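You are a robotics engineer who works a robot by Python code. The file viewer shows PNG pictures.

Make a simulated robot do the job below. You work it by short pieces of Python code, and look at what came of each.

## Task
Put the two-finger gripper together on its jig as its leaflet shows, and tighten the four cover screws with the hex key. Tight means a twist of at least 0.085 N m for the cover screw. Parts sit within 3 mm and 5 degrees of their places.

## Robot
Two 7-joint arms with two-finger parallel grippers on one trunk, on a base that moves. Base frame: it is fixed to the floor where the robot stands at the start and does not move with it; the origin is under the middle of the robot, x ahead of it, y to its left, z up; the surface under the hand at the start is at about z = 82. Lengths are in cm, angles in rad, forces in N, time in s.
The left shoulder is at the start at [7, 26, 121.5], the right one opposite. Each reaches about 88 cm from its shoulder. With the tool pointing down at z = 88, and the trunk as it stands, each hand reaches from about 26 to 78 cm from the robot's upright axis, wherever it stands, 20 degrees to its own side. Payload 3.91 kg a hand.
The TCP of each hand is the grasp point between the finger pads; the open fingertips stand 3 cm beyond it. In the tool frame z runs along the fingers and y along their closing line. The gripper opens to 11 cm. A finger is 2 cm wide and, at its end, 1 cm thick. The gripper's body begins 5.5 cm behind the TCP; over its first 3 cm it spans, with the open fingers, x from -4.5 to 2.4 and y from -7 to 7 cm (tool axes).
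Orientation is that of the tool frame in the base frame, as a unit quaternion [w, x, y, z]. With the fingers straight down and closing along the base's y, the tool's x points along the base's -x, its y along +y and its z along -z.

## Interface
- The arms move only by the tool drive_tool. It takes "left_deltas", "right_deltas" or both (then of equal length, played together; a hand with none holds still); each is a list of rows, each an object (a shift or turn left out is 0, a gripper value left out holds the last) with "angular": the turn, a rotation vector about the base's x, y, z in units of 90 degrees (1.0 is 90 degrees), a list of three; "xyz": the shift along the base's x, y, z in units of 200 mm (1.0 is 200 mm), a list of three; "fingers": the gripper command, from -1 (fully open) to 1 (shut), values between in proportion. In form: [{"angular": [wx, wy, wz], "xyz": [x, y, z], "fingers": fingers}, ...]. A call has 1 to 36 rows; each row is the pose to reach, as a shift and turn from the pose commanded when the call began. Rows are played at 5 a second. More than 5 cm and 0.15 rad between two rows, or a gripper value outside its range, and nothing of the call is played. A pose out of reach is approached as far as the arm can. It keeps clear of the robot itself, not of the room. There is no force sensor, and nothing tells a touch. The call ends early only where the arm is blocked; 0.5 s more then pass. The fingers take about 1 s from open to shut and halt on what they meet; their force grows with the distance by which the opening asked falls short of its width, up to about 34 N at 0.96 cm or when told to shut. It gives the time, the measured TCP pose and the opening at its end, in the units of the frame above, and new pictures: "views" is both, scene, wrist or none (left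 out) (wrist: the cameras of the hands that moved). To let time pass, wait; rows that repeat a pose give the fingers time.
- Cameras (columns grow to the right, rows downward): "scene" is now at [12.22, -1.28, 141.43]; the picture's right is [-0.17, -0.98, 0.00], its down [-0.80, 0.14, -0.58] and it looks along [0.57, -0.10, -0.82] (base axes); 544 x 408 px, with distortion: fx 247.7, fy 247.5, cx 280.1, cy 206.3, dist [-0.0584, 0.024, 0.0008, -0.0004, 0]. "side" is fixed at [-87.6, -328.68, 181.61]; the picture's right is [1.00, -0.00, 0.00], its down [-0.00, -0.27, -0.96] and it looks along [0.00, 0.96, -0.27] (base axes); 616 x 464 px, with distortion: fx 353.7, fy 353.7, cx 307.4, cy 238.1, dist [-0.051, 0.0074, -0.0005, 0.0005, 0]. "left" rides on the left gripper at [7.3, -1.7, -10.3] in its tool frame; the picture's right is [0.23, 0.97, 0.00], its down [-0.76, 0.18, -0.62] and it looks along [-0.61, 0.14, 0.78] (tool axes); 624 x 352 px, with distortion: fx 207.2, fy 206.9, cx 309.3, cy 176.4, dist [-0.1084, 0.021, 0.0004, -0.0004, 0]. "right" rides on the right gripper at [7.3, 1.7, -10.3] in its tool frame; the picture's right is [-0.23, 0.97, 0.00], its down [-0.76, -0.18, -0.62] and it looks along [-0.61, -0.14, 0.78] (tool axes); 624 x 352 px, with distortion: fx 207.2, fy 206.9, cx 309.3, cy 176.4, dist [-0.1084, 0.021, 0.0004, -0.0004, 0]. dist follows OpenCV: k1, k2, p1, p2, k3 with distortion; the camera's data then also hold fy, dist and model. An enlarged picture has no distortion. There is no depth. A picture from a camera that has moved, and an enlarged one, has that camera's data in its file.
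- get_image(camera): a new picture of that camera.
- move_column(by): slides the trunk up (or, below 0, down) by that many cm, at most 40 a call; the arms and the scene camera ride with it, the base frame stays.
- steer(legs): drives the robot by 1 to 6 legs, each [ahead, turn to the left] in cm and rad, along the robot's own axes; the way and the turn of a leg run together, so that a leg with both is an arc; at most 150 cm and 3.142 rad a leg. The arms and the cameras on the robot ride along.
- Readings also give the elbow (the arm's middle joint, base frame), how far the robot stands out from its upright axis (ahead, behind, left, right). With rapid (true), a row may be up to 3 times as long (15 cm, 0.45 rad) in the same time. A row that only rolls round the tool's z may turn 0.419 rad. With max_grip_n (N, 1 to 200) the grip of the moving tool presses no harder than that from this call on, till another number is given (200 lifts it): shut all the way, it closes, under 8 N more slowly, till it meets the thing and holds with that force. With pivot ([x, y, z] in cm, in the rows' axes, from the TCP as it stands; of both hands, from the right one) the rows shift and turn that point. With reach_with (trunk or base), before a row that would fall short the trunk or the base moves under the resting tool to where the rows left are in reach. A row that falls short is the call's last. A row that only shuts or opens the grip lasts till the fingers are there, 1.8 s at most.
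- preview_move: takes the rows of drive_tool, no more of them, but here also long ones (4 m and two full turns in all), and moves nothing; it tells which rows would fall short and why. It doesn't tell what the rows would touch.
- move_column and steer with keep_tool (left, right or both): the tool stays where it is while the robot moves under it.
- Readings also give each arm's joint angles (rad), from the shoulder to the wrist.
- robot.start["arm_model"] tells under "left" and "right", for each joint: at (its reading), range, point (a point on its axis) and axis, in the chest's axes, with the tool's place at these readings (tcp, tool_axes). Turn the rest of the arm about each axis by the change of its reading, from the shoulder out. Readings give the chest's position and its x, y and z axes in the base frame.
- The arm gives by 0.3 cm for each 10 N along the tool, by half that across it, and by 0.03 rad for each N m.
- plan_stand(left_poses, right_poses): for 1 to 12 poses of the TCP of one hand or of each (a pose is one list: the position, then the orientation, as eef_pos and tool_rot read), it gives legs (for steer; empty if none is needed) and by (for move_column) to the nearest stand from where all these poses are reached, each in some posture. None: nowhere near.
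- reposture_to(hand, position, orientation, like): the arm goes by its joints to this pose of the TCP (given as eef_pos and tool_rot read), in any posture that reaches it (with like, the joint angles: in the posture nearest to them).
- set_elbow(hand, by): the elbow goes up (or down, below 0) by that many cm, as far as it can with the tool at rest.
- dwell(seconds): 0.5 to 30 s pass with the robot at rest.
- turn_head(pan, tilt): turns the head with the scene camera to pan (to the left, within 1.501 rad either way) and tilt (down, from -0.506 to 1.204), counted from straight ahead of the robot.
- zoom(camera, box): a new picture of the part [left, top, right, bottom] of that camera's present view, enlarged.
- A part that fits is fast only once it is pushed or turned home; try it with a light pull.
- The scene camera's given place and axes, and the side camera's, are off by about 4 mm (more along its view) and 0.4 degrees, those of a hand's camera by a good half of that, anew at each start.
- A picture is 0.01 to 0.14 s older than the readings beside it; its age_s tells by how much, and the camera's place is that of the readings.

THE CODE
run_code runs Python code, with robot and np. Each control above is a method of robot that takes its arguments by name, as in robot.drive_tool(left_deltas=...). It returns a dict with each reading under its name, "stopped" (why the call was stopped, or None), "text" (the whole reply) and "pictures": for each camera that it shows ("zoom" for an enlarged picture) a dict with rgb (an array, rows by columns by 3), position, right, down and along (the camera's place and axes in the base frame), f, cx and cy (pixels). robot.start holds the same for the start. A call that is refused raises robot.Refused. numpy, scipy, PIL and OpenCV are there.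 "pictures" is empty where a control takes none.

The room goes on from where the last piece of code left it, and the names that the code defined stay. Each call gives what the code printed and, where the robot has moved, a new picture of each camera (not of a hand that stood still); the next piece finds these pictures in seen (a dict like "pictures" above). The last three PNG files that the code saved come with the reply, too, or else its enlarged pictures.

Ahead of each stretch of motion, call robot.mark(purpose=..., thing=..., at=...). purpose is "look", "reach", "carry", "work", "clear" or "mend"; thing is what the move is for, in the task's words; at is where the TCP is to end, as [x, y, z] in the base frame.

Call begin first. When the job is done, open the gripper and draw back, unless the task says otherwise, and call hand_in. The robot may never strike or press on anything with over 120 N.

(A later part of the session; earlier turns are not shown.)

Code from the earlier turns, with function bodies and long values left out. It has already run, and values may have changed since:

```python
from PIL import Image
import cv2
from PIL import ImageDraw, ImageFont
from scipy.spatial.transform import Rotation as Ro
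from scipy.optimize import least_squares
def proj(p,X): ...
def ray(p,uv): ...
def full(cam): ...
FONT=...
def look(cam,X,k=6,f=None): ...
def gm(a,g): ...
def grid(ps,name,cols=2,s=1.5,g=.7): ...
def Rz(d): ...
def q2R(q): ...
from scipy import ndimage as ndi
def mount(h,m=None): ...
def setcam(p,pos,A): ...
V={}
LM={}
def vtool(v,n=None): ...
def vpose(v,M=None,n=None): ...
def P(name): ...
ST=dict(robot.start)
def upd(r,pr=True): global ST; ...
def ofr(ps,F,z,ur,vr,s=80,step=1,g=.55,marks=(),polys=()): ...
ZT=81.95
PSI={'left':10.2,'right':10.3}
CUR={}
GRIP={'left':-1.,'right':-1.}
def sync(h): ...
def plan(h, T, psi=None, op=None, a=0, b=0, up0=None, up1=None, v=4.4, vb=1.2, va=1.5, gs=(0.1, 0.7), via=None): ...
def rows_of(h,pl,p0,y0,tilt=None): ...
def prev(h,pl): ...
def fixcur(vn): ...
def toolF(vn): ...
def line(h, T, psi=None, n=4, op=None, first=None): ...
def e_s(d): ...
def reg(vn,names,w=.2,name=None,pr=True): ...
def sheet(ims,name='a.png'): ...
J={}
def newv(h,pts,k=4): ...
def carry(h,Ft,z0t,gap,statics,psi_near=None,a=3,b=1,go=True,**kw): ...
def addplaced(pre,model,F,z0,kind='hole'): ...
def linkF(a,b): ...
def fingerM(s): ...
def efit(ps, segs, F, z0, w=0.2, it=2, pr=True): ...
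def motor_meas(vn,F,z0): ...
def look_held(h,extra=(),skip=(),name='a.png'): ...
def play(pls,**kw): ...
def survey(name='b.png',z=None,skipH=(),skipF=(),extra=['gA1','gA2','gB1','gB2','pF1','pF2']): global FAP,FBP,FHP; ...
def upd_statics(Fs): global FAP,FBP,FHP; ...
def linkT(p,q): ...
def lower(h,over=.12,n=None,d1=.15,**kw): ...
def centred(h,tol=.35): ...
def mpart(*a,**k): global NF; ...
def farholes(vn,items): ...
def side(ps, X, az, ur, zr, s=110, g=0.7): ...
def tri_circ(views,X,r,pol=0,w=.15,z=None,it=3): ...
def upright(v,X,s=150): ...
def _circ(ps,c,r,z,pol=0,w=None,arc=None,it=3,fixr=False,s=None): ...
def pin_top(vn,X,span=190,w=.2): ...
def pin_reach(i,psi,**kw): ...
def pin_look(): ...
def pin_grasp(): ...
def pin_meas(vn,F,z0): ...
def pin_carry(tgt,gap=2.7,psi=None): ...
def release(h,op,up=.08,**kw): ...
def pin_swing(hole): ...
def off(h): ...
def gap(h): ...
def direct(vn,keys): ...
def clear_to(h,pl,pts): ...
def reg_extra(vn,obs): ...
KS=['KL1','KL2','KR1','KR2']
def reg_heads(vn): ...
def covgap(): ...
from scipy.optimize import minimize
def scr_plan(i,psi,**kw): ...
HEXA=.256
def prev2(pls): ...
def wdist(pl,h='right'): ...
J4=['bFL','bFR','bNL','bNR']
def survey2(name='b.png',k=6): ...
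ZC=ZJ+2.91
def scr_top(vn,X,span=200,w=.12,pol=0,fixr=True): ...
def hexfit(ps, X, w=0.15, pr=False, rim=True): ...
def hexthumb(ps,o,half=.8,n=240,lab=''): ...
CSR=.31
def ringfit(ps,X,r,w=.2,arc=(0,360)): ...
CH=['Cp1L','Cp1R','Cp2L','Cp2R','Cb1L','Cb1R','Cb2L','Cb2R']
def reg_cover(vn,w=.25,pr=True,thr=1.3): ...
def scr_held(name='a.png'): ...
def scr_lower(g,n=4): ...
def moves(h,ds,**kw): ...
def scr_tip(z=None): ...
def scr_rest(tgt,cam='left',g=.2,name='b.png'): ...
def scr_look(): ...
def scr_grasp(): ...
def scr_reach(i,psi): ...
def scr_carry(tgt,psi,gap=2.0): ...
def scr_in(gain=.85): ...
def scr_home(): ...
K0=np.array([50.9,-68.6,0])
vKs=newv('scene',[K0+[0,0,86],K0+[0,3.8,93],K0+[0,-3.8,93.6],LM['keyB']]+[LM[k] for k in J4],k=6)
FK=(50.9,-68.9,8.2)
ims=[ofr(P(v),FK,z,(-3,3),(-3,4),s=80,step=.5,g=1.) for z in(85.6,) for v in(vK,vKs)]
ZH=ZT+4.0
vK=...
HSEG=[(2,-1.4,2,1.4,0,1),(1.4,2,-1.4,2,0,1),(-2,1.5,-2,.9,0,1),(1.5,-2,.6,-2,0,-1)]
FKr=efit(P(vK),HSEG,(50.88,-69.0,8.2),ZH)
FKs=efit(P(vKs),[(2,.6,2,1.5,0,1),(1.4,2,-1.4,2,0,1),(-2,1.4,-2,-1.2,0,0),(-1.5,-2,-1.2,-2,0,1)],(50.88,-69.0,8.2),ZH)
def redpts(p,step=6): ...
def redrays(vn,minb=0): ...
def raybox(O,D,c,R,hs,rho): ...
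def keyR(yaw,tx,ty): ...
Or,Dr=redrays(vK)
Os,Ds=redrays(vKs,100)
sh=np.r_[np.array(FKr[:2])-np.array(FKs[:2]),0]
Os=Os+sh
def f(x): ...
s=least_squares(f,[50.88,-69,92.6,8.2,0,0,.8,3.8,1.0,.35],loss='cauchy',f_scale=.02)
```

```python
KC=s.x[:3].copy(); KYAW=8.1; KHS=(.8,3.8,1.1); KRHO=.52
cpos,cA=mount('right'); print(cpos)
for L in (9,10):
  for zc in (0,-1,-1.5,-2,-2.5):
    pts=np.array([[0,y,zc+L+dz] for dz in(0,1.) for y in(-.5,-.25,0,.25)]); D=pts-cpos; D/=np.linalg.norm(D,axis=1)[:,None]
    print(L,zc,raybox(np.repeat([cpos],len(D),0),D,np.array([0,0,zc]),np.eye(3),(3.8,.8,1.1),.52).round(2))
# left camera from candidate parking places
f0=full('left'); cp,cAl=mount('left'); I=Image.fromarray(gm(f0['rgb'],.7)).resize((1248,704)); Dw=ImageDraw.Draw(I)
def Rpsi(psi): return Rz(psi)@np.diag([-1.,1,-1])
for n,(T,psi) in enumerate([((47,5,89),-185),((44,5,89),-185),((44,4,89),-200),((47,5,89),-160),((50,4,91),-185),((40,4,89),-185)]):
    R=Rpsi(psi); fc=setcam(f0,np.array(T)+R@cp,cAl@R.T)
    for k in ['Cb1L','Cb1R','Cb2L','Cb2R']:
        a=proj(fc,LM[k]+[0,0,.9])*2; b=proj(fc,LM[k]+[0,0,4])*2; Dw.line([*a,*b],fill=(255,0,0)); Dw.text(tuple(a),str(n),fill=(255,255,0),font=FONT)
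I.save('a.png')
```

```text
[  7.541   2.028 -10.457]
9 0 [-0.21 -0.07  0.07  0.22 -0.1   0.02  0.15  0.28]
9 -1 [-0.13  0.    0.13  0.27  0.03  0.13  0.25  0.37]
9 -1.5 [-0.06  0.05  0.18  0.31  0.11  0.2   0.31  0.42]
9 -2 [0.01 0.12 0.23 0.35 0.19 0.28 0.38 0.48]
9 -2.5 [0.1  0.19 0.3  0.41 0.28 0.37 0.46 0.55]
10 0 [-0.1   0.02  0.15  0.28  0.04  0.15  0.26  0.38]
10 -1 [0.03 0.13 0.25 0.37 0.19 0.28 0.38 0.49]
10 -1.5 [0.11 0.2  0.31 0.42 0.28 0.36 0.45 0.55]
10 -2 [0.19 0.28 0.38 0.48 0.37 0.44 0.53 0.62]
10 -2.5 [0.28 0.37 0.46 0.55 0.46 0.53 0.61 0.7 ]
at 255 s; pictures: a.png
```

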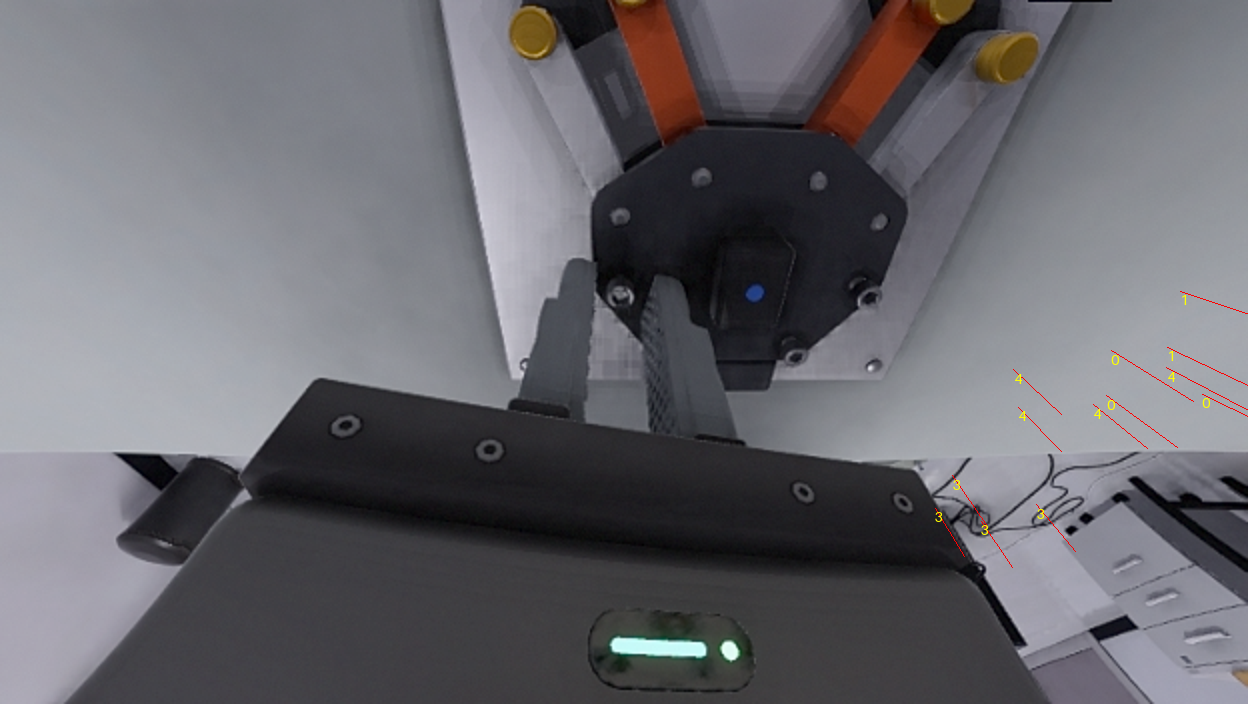

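```python
J['right']=dict(thing='hex key'); ZKG=KC[2]-1.5
plL=plan('left',[49,5.5,91],-182,a=1.6,up0=4)
plR=plan('right',[KC[0],KC[1],ZKG+1.2],270+KYAW,op=3.4,b=2.0,up1=2.5,v=2.2,vb=.9,gs=(.2,.9))
print(plR.round(1),len(plL),wdist(plR)); txt=prev2({'right':plR,'left':plL}); print(txt)
def key_look(c0=None,name='a.png'):
    c0=KC if c0 is None else c0; R=Rz(PSI['right']-270)
    vn=newv('right',[c0+R@np.array([a,b,z]) for a in(-1,1) for b,z in[(4,-1.1),(4,1.1),(2,1.1),(0,1.1),(-2,1.1),(-4,1.1)]]+[[FKr[0]+a,FKr[1]+b,ZH] for a in(-2,2) for b in(-2,2)],k=4); return vn
if txt.startswith('every'):
    robot.mark(purpose='reach',thing='hex key',at=[KC[0],KC[1],ZKG]); play({'right':plR,'left':plL})
    vn=key_look(); fixcur(vn)
    grid([look('right',KC+[0,2,-2],k=2.5),ofr(P(vn),FKr,ZH,(-3,3),(-3,4),s=60,step=.5,g=1.)],'a.png',s=1.5)
```

```text
[[ 50.9 -64.7  98.1 278.1   0.2]
 [ 50.9 -65.9  97.5 278.1   0.2]
 [ 50.9 -67.6  96.6 278.1   0.3]
 [ 50.9 -68.8  95.1 278.1   0.4]
 [ 50.9 -69.   93.8 278.1   0.4]
 [ 50.9 -69.   93.1 278.1   0.4]
 [ 50.9 -69.   92.5 278.1   0.4]
 [ 50.9 -69.   92.3 278.1   0.4]] 9 [32.2 33.1 34.5 36.1 37.  37.6 38.  38.1]
every row is in reach
right t 257.0 rows 9 at [ 50.82 -68.9   92.13] err [-0.059  0.072 -0.151] psi 278.19 (0.09) tilt [-0.5   0.13] w 3.43 q [1.299, 1.442, -2.22, 2.154, -0.761, -0.478, -2.588] cz 138.22
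left t 257.0 rows 9 at [48.97  5.48 90.99] err [-0.03 -0.02 -0.01] psi -182.41 (-0.41) tilt [-0.01 -0.57] w 1.94 q [1.346, 0.642, -2.168, 2.105, -0.986, -0.504, -0.429] cz 138.22
["left joints allow a turn about the tool's z of: [2.618, -3.491]", "right joints allow a turn about the tool's z of: [5.585, -0.349]"]
cur right [ 50.873 -68.9    92.163] 278.12 tilt [-0.446 -0.011]
at 257 s; pictures: scene, right, left, side, a.png
```

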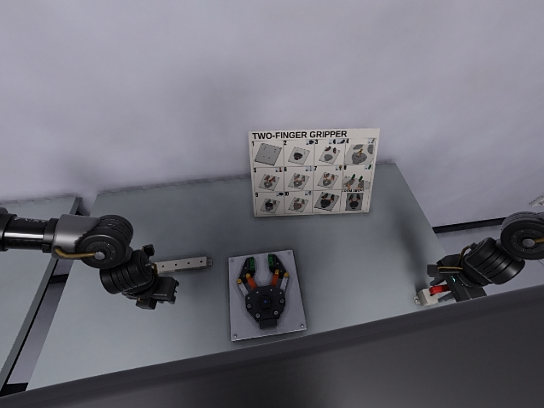

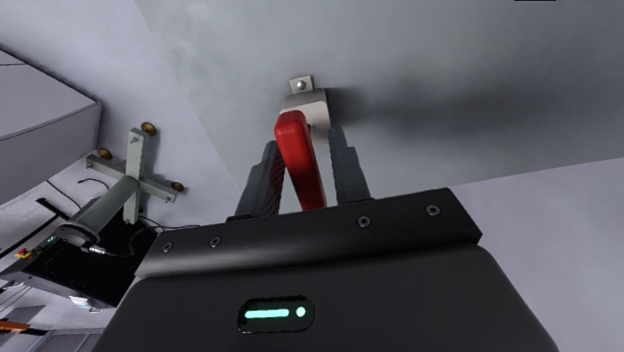

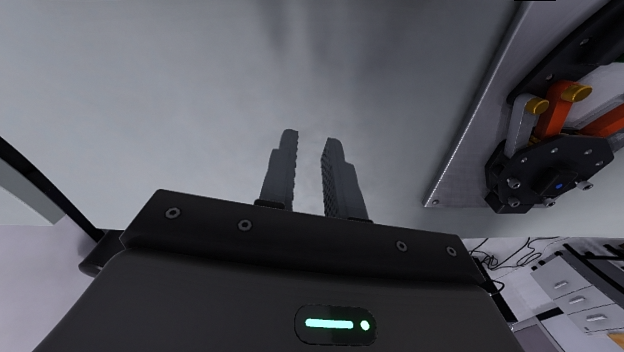

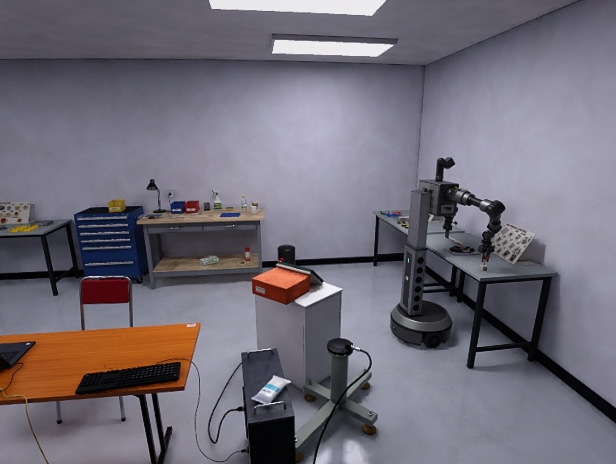

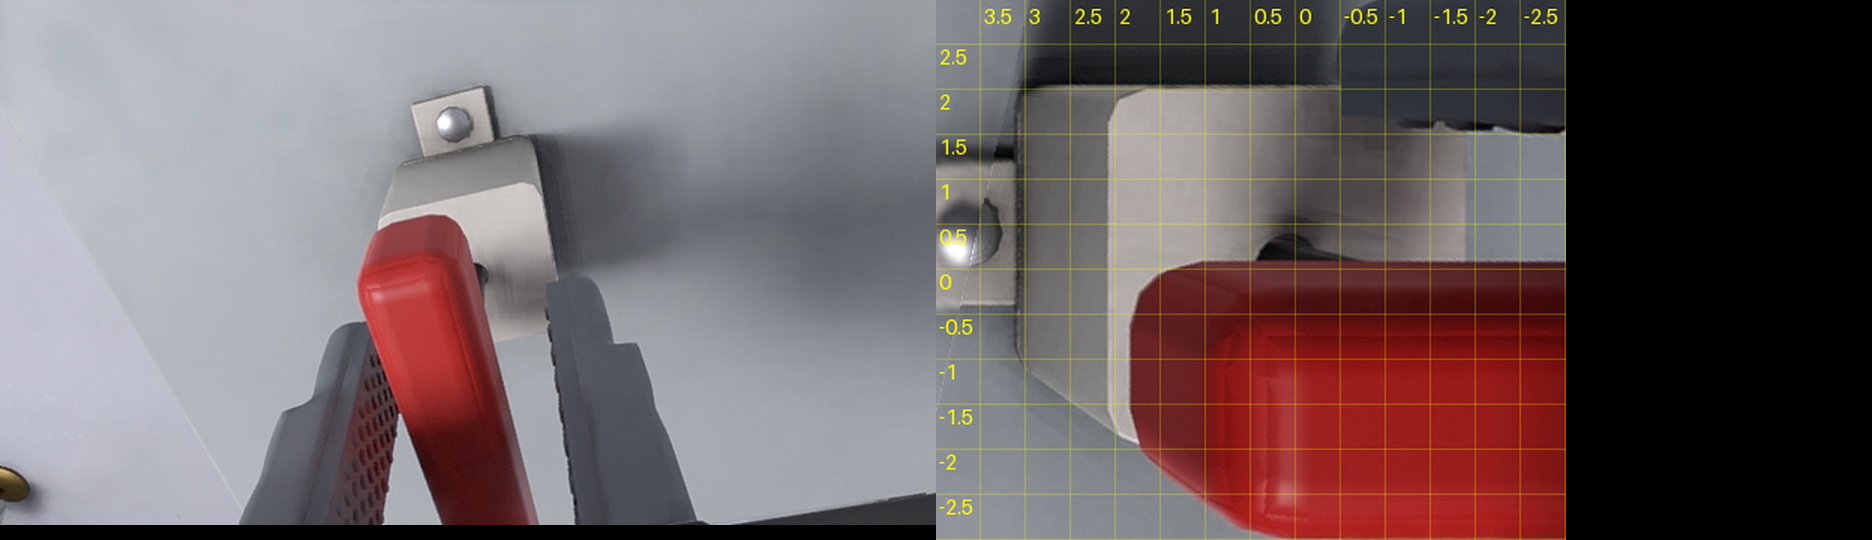

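```python
vK2=vn
FK2=efit(P(vK2),[(2,-1.4,2,-.2,0,1),(2,.2,2,1.4,0,1),(1.4,2,0,2,0,1),(-2,1.4,-2,.4,0,1)][1:]+[(2,.2,2,1.4,0,1)],FKr,ZH)
FK2=efit(P(vK2),[(2,0,2,1.4,0,1),(1.4,2,-1.2,2,0,1),(-2,1.4,-2,.4,0,0)][:1]+[(-1.2,2,1.4,2,0,-1),(1.4,-2,.4,-2,0,0)],FKr,ZH)
O2,D2=redrays(vK2,60); print(len(O2))
sh2=np.r_[np.array(FKr[:2])-np.array(FK2[:2]),0]
def f(x): 
    R=keyR(*x[3:6]); return np.r_[raybox(Or,Dr,x[:3],R,x[6:9],x[9]),raybox(O2+x[10:13],D2,x[:3],R,x[6:9],x[9]),.7*raybox(Os,Ds,x[:3],R,x[6:9],x[9]),x[4:6]*.05,(x[:2]-np.array(FKr[:2]))*.3,(x[10:13]-sh2)*[1,1,.3]]
s=least_squares(f,[*KC,8.1,0,0,.8,3.8,1.1,.52,*sh2],loss='cauchy',f_scale=.02); print(s.x.round(3),np.median(np.abs(s.fun)),sh2)
t,R=vtool(V[vK2]); print('key in tool frame',((s.x[:3]-s.x[10:13])-t)@R, 'tool',t,np.degrees(R[:2,2]))
ofr(P(vK2),FK2,ZH,(-3,3),(-3,4),s=100,step=.5,g=1.).save('a.png')
```

```text
edges [ 50.92 -68.87   8.32] [(-0.0, 0.02), (-0.0, 0.003), (0.033, 0.044), (-0.0, 0.02)]
edges [ 50.92 -68.86   8.44] [(-0.0, 0.016), (-0.007, 0.005), (-0.02, 0.014)]
140
[ 50.88  -68.968  92.589   8.067   0.038  -0.122   0.794   3.814   1.088   0.532  -0.015  -0.106  -0.033] 0.0023223076870236836 [-0.041 -0.103  0.   ]
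key in tool frame [ 0.034  0.024 -0.459] tool [ 50.873 -68.9    92.163] [-0.446 -0.011]
at 257 s; pictures: a.png
```

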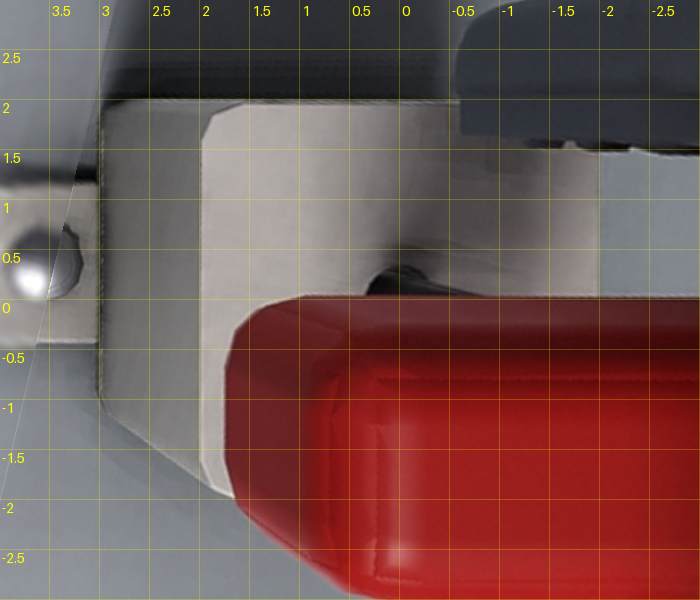

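```python
h='right'; rows=rows_of(h,line(h,CUR[h]+[.015,.03,-1.1],278.1,n=3,first=1,op=3.0),CUR[h],PSI[h],tilt=[-.0005,-.0062,0])
rows+=[dict(rows[-1]),dict(rows[-1],fingers=1.0)]
r=upd(robot.drive_tool(right_deltas=rows,max_grip_n=10)); sync(h); GRIP[h]=1.0
print(CUR[h],PSI[h],ST['right_gripper_width'],np.degrees(q2R(ST['right_tool_rot'])[:2,2]))
def key_fit(vn,x0=None,pr=True):
    # the handle's pose in the tool's frame
    O,D=redrays(vn,50); t,R=vtool(V[vn]); O=(O-t)@R; D=D@R; x0=np.array([0,0,-1.55,0,0,0.]) if x0 is None else x0
    def f(x): return np.r_[raybox(O,D,x[:3],Ro.from_rotvec(np.radians(x[3:])).as_matrix(),(3.814,.794,1.088),.532),(x-x0)*[.1,.3,.1,.02,.003,.003]]
    s=least_squares(f,x0,loss='cauchy',f_scale=.015)
    if pr: print('handle in hand',s.x.round(3),len(O),np.median(np.abs(s.fun)).round(4))
    return s.x
vK3=key_look(); KH=key_fit(vK3); KGRASP=(toolF(vK3),ST['right_gripper_width'])
FK3=efit(P(vK3),[(2,.4,2,1.4,0,1),(-1.2,2,1.4,2,0,-1)],FKr,ZH); print(KGRASP)
grid([look('right',KC+[0,2,-2],k=2.5),ofr(P(vK3),FKr,ZH,(-3,3),(-3,4),s=60,step=.5,g=1.)],'a.png',s=1.5)
```

```text
[ 51.06 -69.02  91.16] 278.1134757225898 1.58 [-0.098  0.237]
handle in hand [ 0.101  0.012 -1.564 -0.019 -0.195 -0.013] 121 0.0019
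edges [ 50.96 -68.86   8.12] [(0.0, 0.001), (0.0, 0.001)]
(((np.float64(51.03157248179569), np.float64(-68.92720599133534), np.float64(278.09625885713723)), np.float64(91.1389039464664)), 1.58)
at 259 s; pictures: scene, right, side, a.png
```

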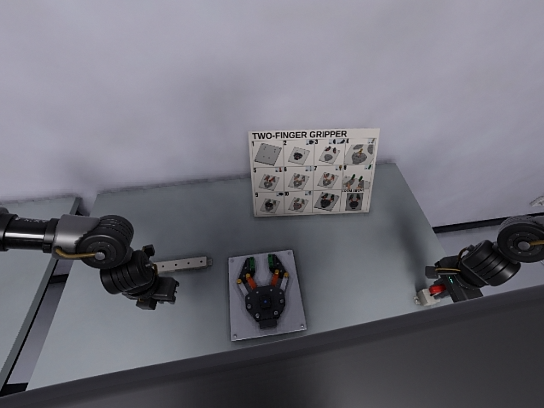

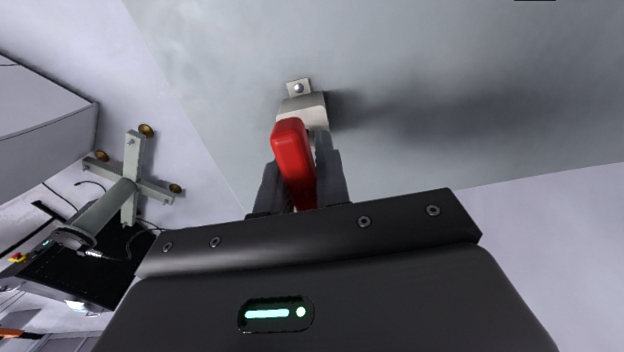

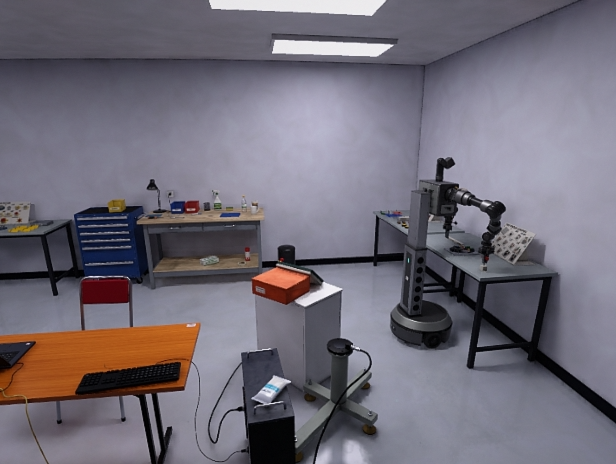

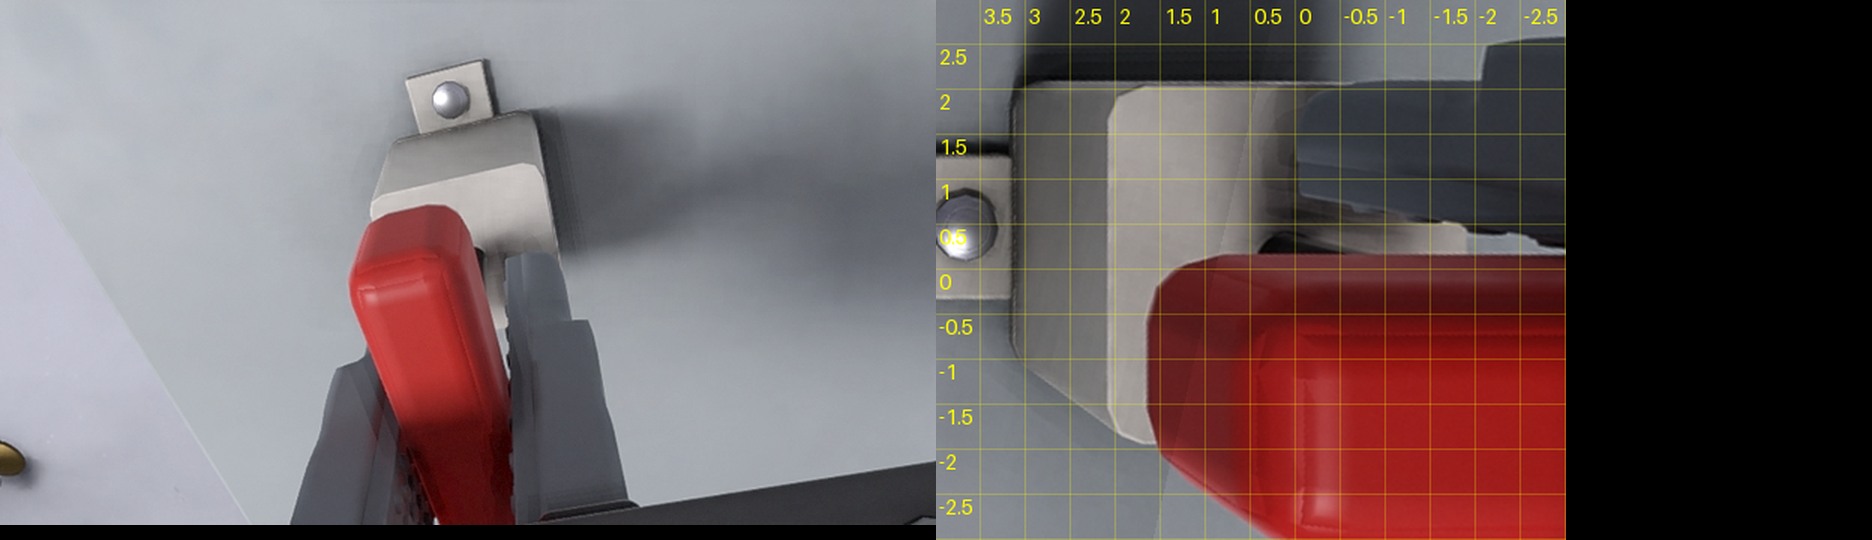

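```python
grid([look('right',[50.96,-68.86,86.5],k=20),look('scene',[50.9,-68.9,87],k=24),look('side',[50.9,-68.9,88],k=60)],'a.png',cols=3,s=1,g=.4)
j=J['right']; X=LM['Phb1R']; T=np.array([X[0],X[1],96.7])
plR=plan('right',T,344,a=4.8,b=1.0,up0=2,up1=1.2,via=[[58.5,-48,97.5]],va=1.3,vb=.7)
print(np.c_[plR[:,:4].round(1),wdist(plR)]); print(prev('right',plR))
```

```text
[[ 51.1 -69.   91.5 278.1  38.8]
 [ 51.1 -69.   92.4 278.1  38.2]
 [ 51.1 -69.   93.6 278.1  37.4]
 [ 51.1 -69.   94.9 278.1  36.5]
 [ 51.2 -68.6  96.4 279.   35.4]
 [ 52.1 -64.7  97.1 285.2  33.6]
 [ 52.8 -60.6  97.4 291.4  32.3]
 [ 53.2 -56.4  97.6 297.6  31.4]
 [ 53.4 -52.3  97.7 303.8  30.9]
 [ 53.3 -48.1  97.9 310.   30.8]
 [ 53.1 -43.9  98.  316.2  31.2]
 [ 52.7 -39.8  98.1 322.4  31.9]
 [ 52.  -35.7  98.1 328.6  33. ]
 [ 51.1 -31.6  98.2 334.8  34.5]
 [ 50.  -27.6  98.1 341.   36.3]
 [ 49.4 -25.7  97.4 344.   37.6]
 [ 49.4 -25.7  96.9 344.   37.8]
 [ 49.4 -25.7  96.7 344.   38. ]]
every row is in reach
at 259 s; pictures: scene, side, a.png
```

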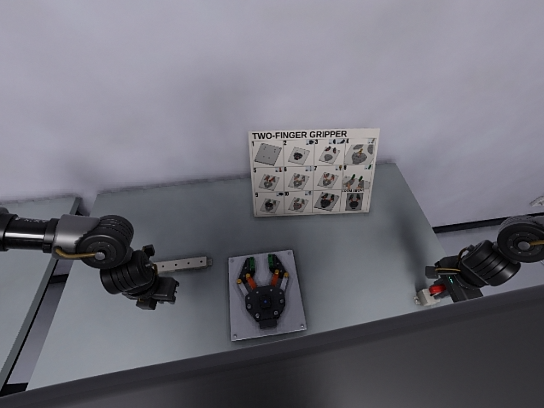

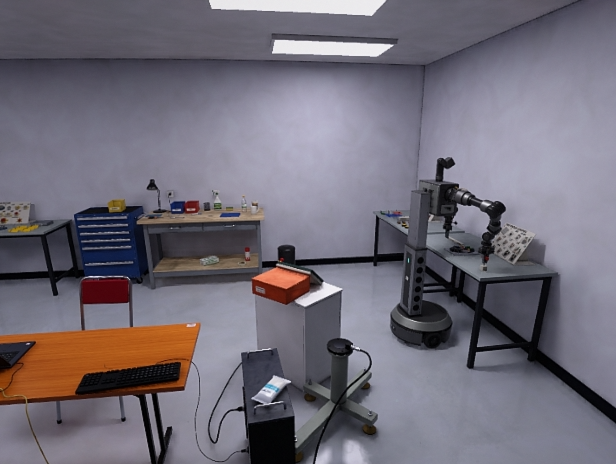

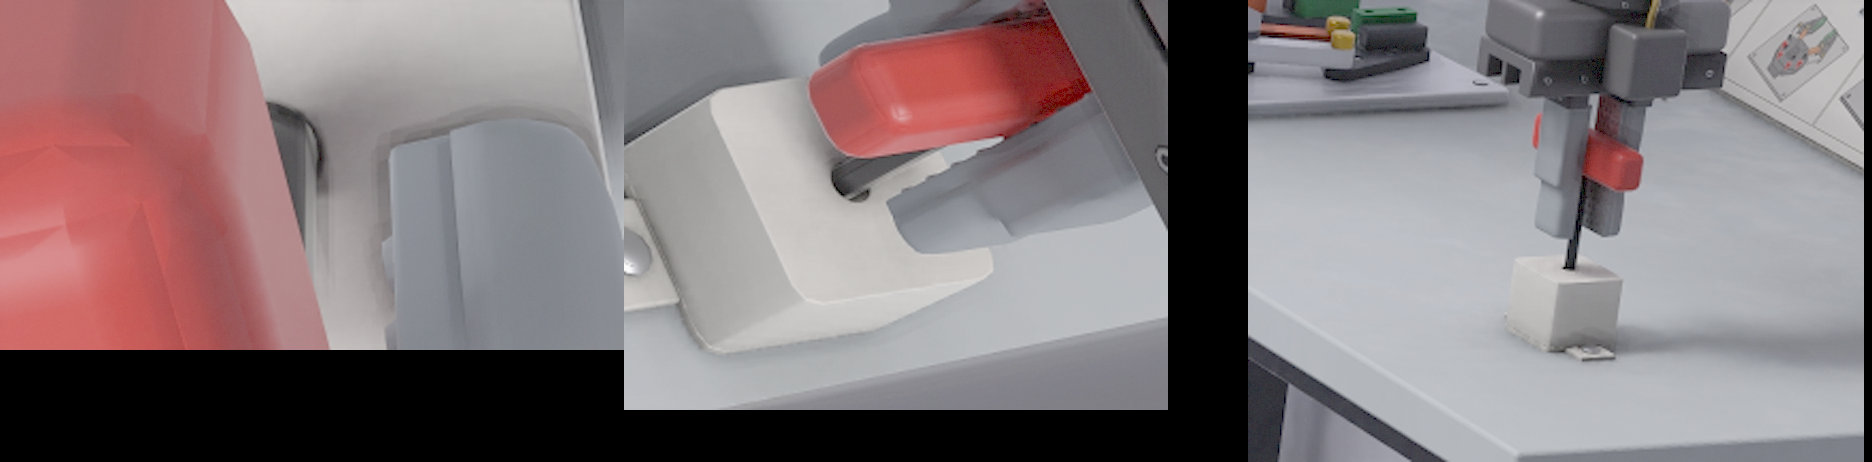

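```python
plR=plan('right',T,344,a=4.8,b=1.0,up0=1.6,up1=1.0,via=[[60.5,-48,97.0]],va=1.3,vb=.7)
txt=prev('right',plR); print(txt,wdist(plR).min())
if txt.startswith('every'):
    robot.mark(purpose='carry',thing='hex key',at=T.tolist()); play({'right':plR})
    X=LM['Phb1R']+[0,0,2]
    grid([look('right',X,k=8),look('left',X,k=12),look('right',X,k=20),look('side',X+[0,0,2],k=40)],'a.png',cols=2,s=1.5,g=.5)
```

```text
every row is in reach 31.6
right t 263.0 rows 18 at [ 49.2  -25.56  96.78] err [-0.172  0.189  0.08 ] psi 344.02 (0.02) tilt [0.15 0.21] w 1.58 q [1.424, -0.059, -2.072, 2.149, -1.227, -0.393, -2.077] cz 138.25
at 263 s; pictures: scene, right, side, a.png
```

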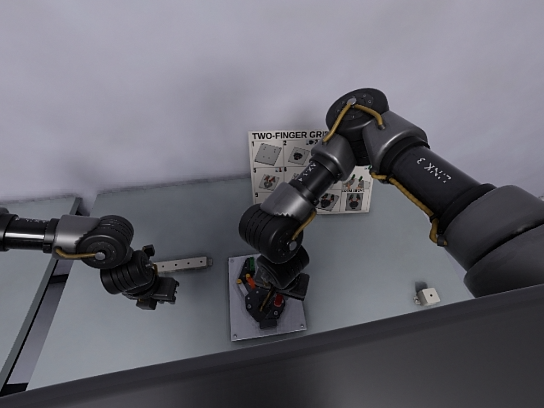

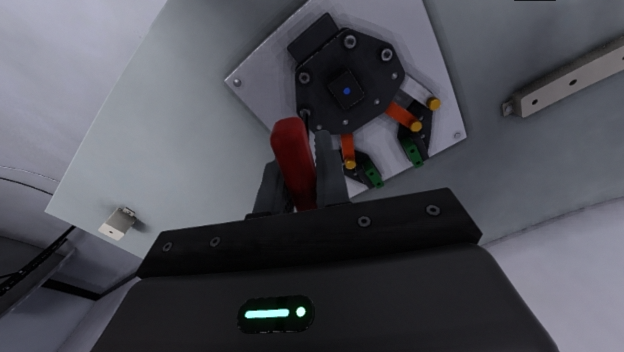

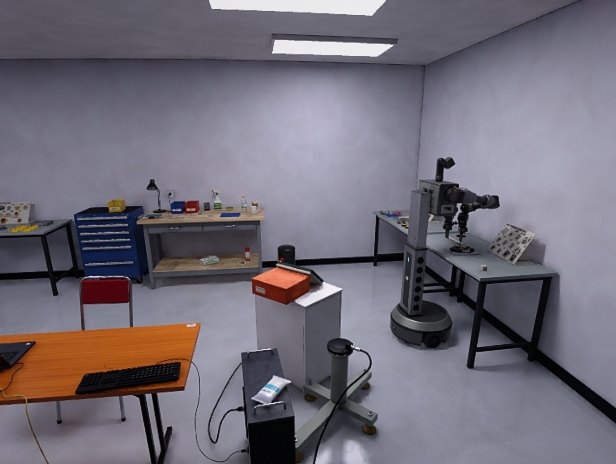

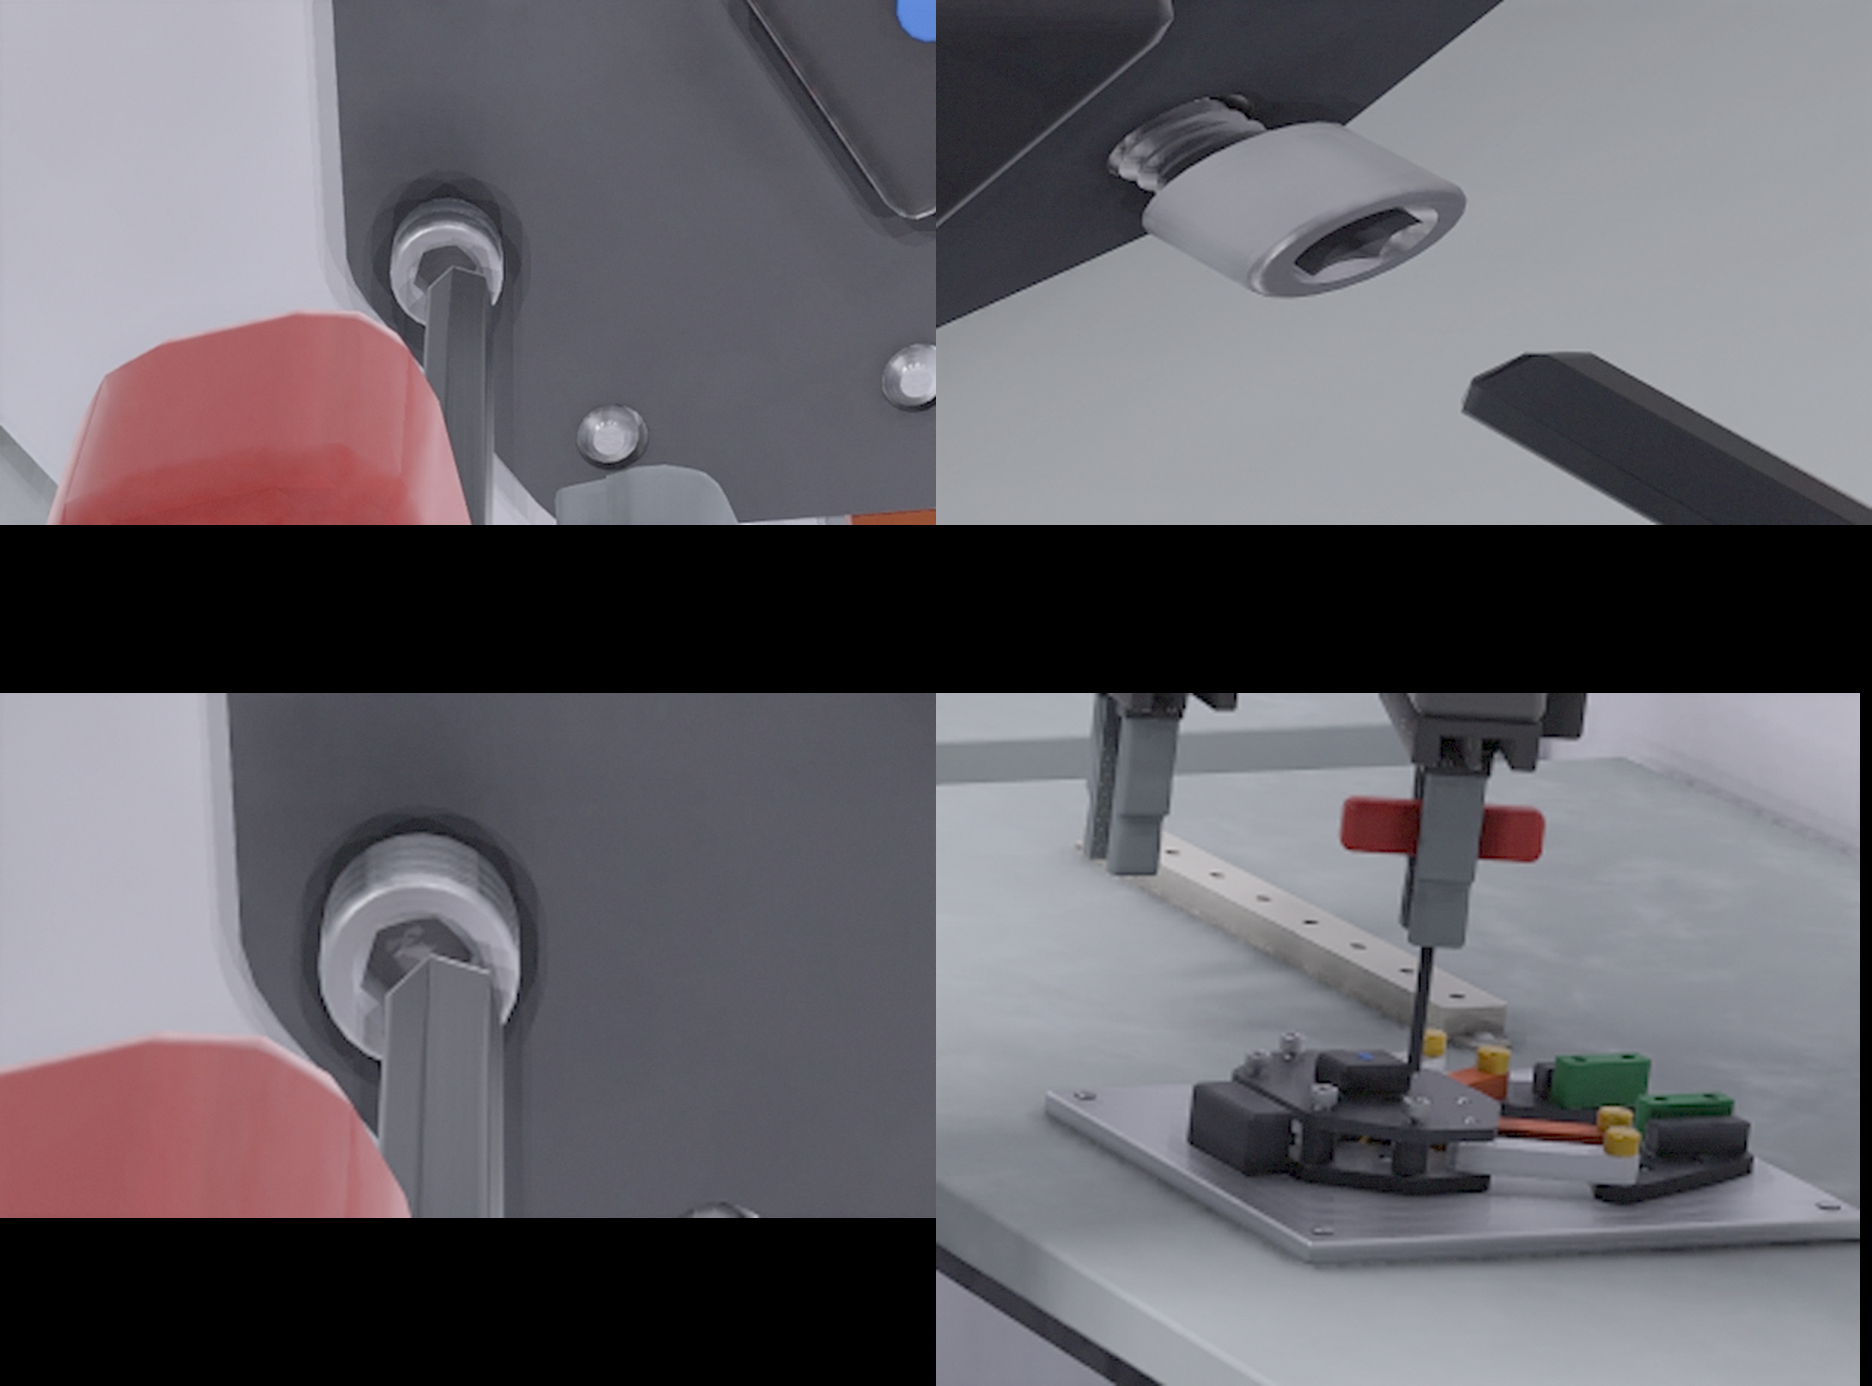

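```python
def gimg(p,sg):
    im=np.log(p['rgb'].astype(np.float32)+15); return np.stack([ndi.gaussian_filter(im,(sg,sg,0),order=o) for o in((0,1,0),(1,0,0))],2)  # H,W,2,3
def escore(p,g,Q,Tg,wt):
    a=proj(p,Q); b=proj(p,Q+Tg*.01)-a; n=np.c_[-b[:,1],b[:,0]]; n/=np.linalg.norm(n,axis=1)[:,None]+1e-12
    m=a.astype(np.float32)[None]; H,W=g.shape[:2]; x=np.clip(a[:,0],0,W-1.001); y=np.clip(a[:,1],0,H-1.001); i=y.astype(int); j=x.astype(int); fy=(y-i)[:,None,None]; fx=(x-j)[:,None,None]
    G=g[i,j]*(1-fy)*(1-fx)+g[i+1,j]*fy*(1-fx)+g[i,j+1]*(1-fy)*fx+g[i+1,j+1]*fy*fx
    v=((G*n[:,:,None]).sum(1)**2).mean(1); return (v**.25*wt).sum()/wt.sum()
EZ=np.array([0,0,1.])
def m_tip(x,c,L=(.08,1.1),bottom=True,a=.25):
    X=np.array(x[:3]); an=np.radians(x[3]+60*np.arange(6)); N=np.c_[np.cos(an),np.sin(an),np.zeros(6)]; Tn=np.c_[-N[:,1],N[:,0],np.zeros(6)]; hl=a*np.tan(np.pi/6)
    vis=((c-X-N*a)*N).sum(1)>0; Q=[];Tg=[];w=[]
    for k in range(6):
        if vis[k] and bottom: t=np.linspace(-.8,.8,6)*hl; Q+=list(X+N[k]*a+t[:,None]*Tn[k]); Tg+=[Tn[k]]*6; w+=[1.5]*6
        k2=(k+1)%6
        if vis[k] or vis[k2]: z=np.linspace(*L,10); Q+=list(X+N[k]*a+Tn[k]*hl+z[:,None]*EZ); Tg+=[EZ]*10; w+=[1. if vis[k]!=vis[k2] else .5]*10
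    return np.array(Q),np.array(Tg),np.array(w)
def arc3(X,r,a0,a1,n): b=np.linspace(a0,a1,n); return X+r*np.c_[np.cos(b),np.sin(b),0*b],np.c_[-np.sin(b),np.cos(b),0*b]
def m_scr(x,c,hexe=True,far=True):
    X=np.array(x[:3]); az=np.arctan2(*(c-X)[1::-1]); parts=[]
    parts.append((*arc3(X-.57*EZ,.497,az-1.4,az+1.4,20),1.))
    if far: parts.append((*arc3(X-.04*EZ,.49,az+1.7,az+2*np.pi-1.7,20),1.))
    else: parts+=[(*arc3(X-.04*EZ,.49,az+s*1.7,az+s*2.2,6),1.) for s in(1,-1)]
    for s in(1,-1): u=np.array([np.cos(az+s*np.pi/2),np.sin(az+s*np.pi/2),0]); parts.append((X+u*.5-np.linspace(.1,.5,7)[:,None]*EZ,np.repeat([EZ],7,0),1.))
    if hexe:
        parts.append((*arc3(X,CSR,0,2*np.pi*23/24,24),.5))
        for k in range(6):
            an=np.radians(x[3]+60*k); N=np.array([np.cos(an),np.sin(an),0]); Tn=np.array([-N[1],N[0],0]); t=np.linspace(-.11,.11,6)
            parts.append((X+N*HEXA+t[:,None]*Tn-(.04*(1-(t/.15)**2)+.005)[:,None]*EZ,np.repeat([Tn],6,0),.7))
    return np.concatenate([p[0] for p in parts]),np.concatenate([p[1] for p in parts]),np.concatenate([np.full(len(p[0]),p[2]) for p in parts])
def fit3(ps,model,x0,free=(0,1,2,3),w=(.15,.15,.15,8),ns=500,kws=None,sgs=(3,1.3)):
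    kws=kws or [{}]*len(ps); x0=np.array(x0,float); fr=list(free); sc=np.array(w)[fr]; rng=np.random.default_rng(0)
    def F(z,gs):
        x=x0.copy(); x[fr]+=z*sc; return -sum(escore(p,g,*model(x,p['position'],**k)) for p,g,k in zip(ps,gs,kws))
    gs=[gimg(p,sgs[0]) for p in ps]; Zs=np.r_[np.zeros((1,len(fr))),rng.uniform(-1,1,(ns,len(fr)))]; v=np.array([F(z,gs) for z in Zs]); cands=Zs[np.argsort(v)[:4]]
    nm=lambda z,gs,d:minimize(F,z,args=(gs,),method='Nelder-Mead',options=dict(initial_simplex=np.r_[[z],z+d*np.eye(len(fr))],xatol=.004,fatol=1e-6))
    z=min([nm(z,gs,.2) for z in cands],key=lambda o:o.fun).x; o=nm(z,[gimg(p,sgs[1]) for p in ps],.06); x=x0.copy(); x[fr]+=o.x*sc; return x,-o.fun/len(ps)
def overlay(p,mods,X,half=110,s=2.5):
    u,v=proj(p,np.array(X[:3])); l,t=int(u-half),int(v-half); I=Image.fromarray(gm(p['rgb'],.5)).crop((l,t,l+2*half,t+2*half)).resize((int(2*half*s),)*2,Image.LANCZOS); D=ImageDraw.Draw(I)
    for m,col in zip(mods,[(0,255,255),(255,255,0)]):
        for q in proj(p,m[0]): a,b=(q[0]-l+.5)*s-.5,(q[1]-t+.5)*s-.5; D.ellipse([a-1,b-1,a+1,b+1],fill=col)
    return I
X=LM['Phb1R'].copy(); X[2]=ZC+.93
vR=newv('right',[X+[0,0,.5]]+[LM[k] for k in CH+J4],k=6); reg_cover(vR); fixcur(vR)
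vL=newv('left',[LM[k] for k in CH+J4+KS],k=8); ims=reg_cover(vL,w=.35); sheet(ims,'b.png')
def zoomat(vn,X,k):
    v=V[vn]; pos,A=vpose(v); f=setcam(v['pics'][-1],pos,A); return setcam(look(v['cam'],X,k=k,f=f),pos,A)
pR=zoomat(vR,X+[0,0,.5],8); pL=zoomat(vL,X+[0,0,.6],10); print(pR['f'],pL['f'],pL['position'])
xs,sc=fit3([pR,pL],m_scr,[*X,44],kws=[dict(far=False),{}]); print('screw',xs.round(3),sc, xs[2]-ZC)
t,R=vtool(V[vR]); xt,sc=fit3([pR,pL],m_tip,[*(t+R@[.1,0,8.6]),PSI['right']],w=(.15,.15,.5,3),ns=1500); print('tip',xt.round(3),sc,'in hand',((xt[:3]-t)@R).round(3),xt[3]-PSI['right'])
grid([overlay(p,[m_scr(xs,p['position']),m_tip(xt,p['position'])],(xs[:3]+xt[:3])/2,half=hf,s=330/hf) for p,hf in((pR,90),(pL,170))],'a.png',s=1)
```

```text
R126 {'bNR': [0.02, -0.05]}
{'Cp1L': [-0.05, -0.03], 'Cp1R': [-0.06, -0.02], 'Cp2L': [-0.04, -0.03], 'Cp2R': [-0.04, -0.02]}
reg [0.02 0.02 0.03] [ 0.02 -0.01 -0.05] maxres 1.4
cur right [ 49.246 -25.52   96.746] 344.05 tilt [0.175 0.318]
L127 {'bNL': [0.07, -0.15]}
{'Cp1L': [0.13, -0.04], 'Cp1R': [0.11, -0.05], 'Cp2L': [0.13, -0.05], 'Cp2R': [0.11, -0.08]}
reg [-0.09  0.08  0.  ] [-0.   -0.03 -0.05] maxres 1.3
1584.2 1776.3 [ 56.526   7.128 101.17 ]
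screw [ 49.344 -25.728  86.952  44.731] 0.36826528306695894 1.0412894622017035
tip [ 49.179 -25.491  88.038 334.208] 0.33438589355315307 in hand [ 0.084 -0.045  8.708] -9.838679879451888
at 263 s; pictures: b.png, a.png
```

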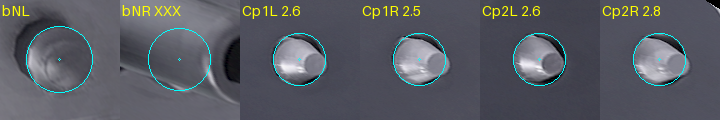

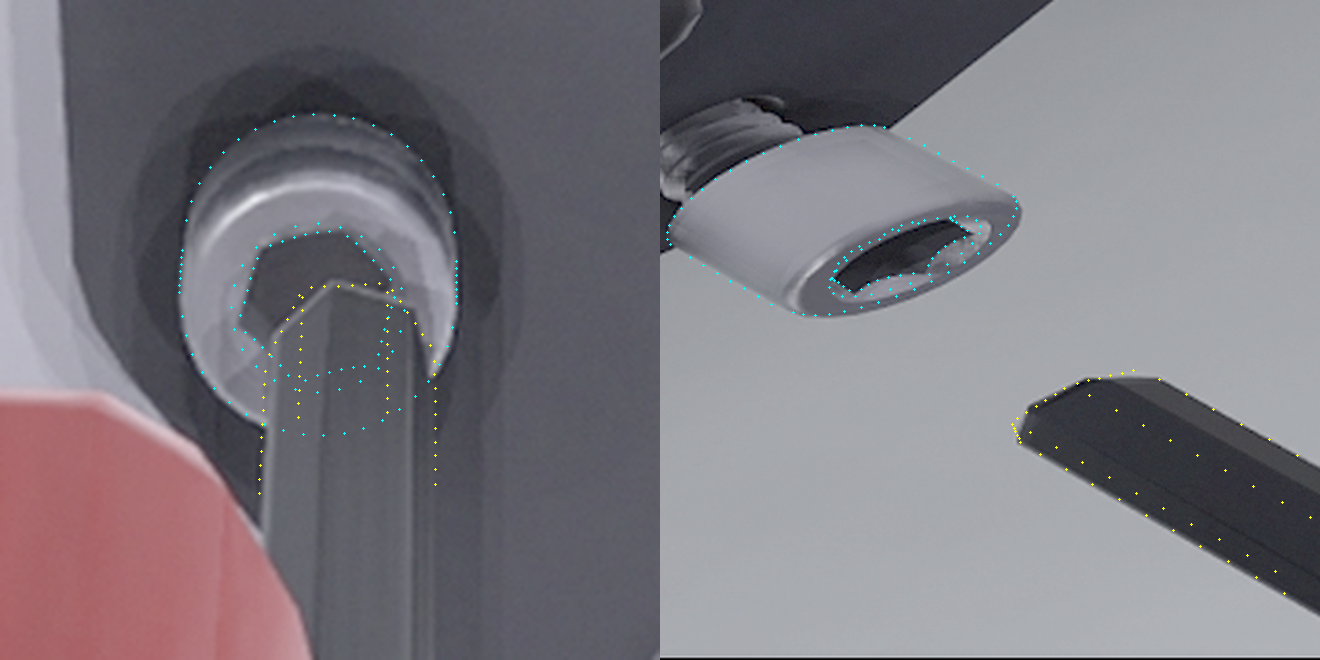

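```python
for a in (.235,.245,.25):
    xt,sc=fit3([pR,pL],m_tip,[49.18,-25.49,88.04,PSI['right']-30],w=(.08,.08,.1,20),ns=800,kws=[dict(a=a)]*2); print(a,'tip',xt.round(3),sc,'in hand',((xt[:3]-t)@R).round(3),xt[3]-PSI['right'])
grid([overlay(p,[m_scr(xs,p['position']),m_tip(xt,p['position'])],(xs[:3]+xt[:3])/2,half=hf,s=330/hf) for p,hf in((pR,90),(pL,170))],'a.png',s=1)
KH=key_fit(key_look(t+[0,0,1.56]))
```

```text
0.235 tip [ 49.179 -25.488  88.031 312.005] 0.36209088965808506 in hand [ 0.086 -0.042  8.715] -32.04145713204571
0.245 tip [ 49.18  -25.486  88.041 311.736] 0.37858932703490855 in hand [ 0.085 -0.04   8.705] -32.310787274701454
0.25 tip [ 49.179 -25.486  88.044 311.827] 0.3654855849842788 in hand [ 0.086 -0.04   8.702] -32.21926141099539
handle in hand [ 0.129  0.009 -1.586  0.768  1.548  0.569] 166 0.0071
at 263 s; pictures: a.png
```

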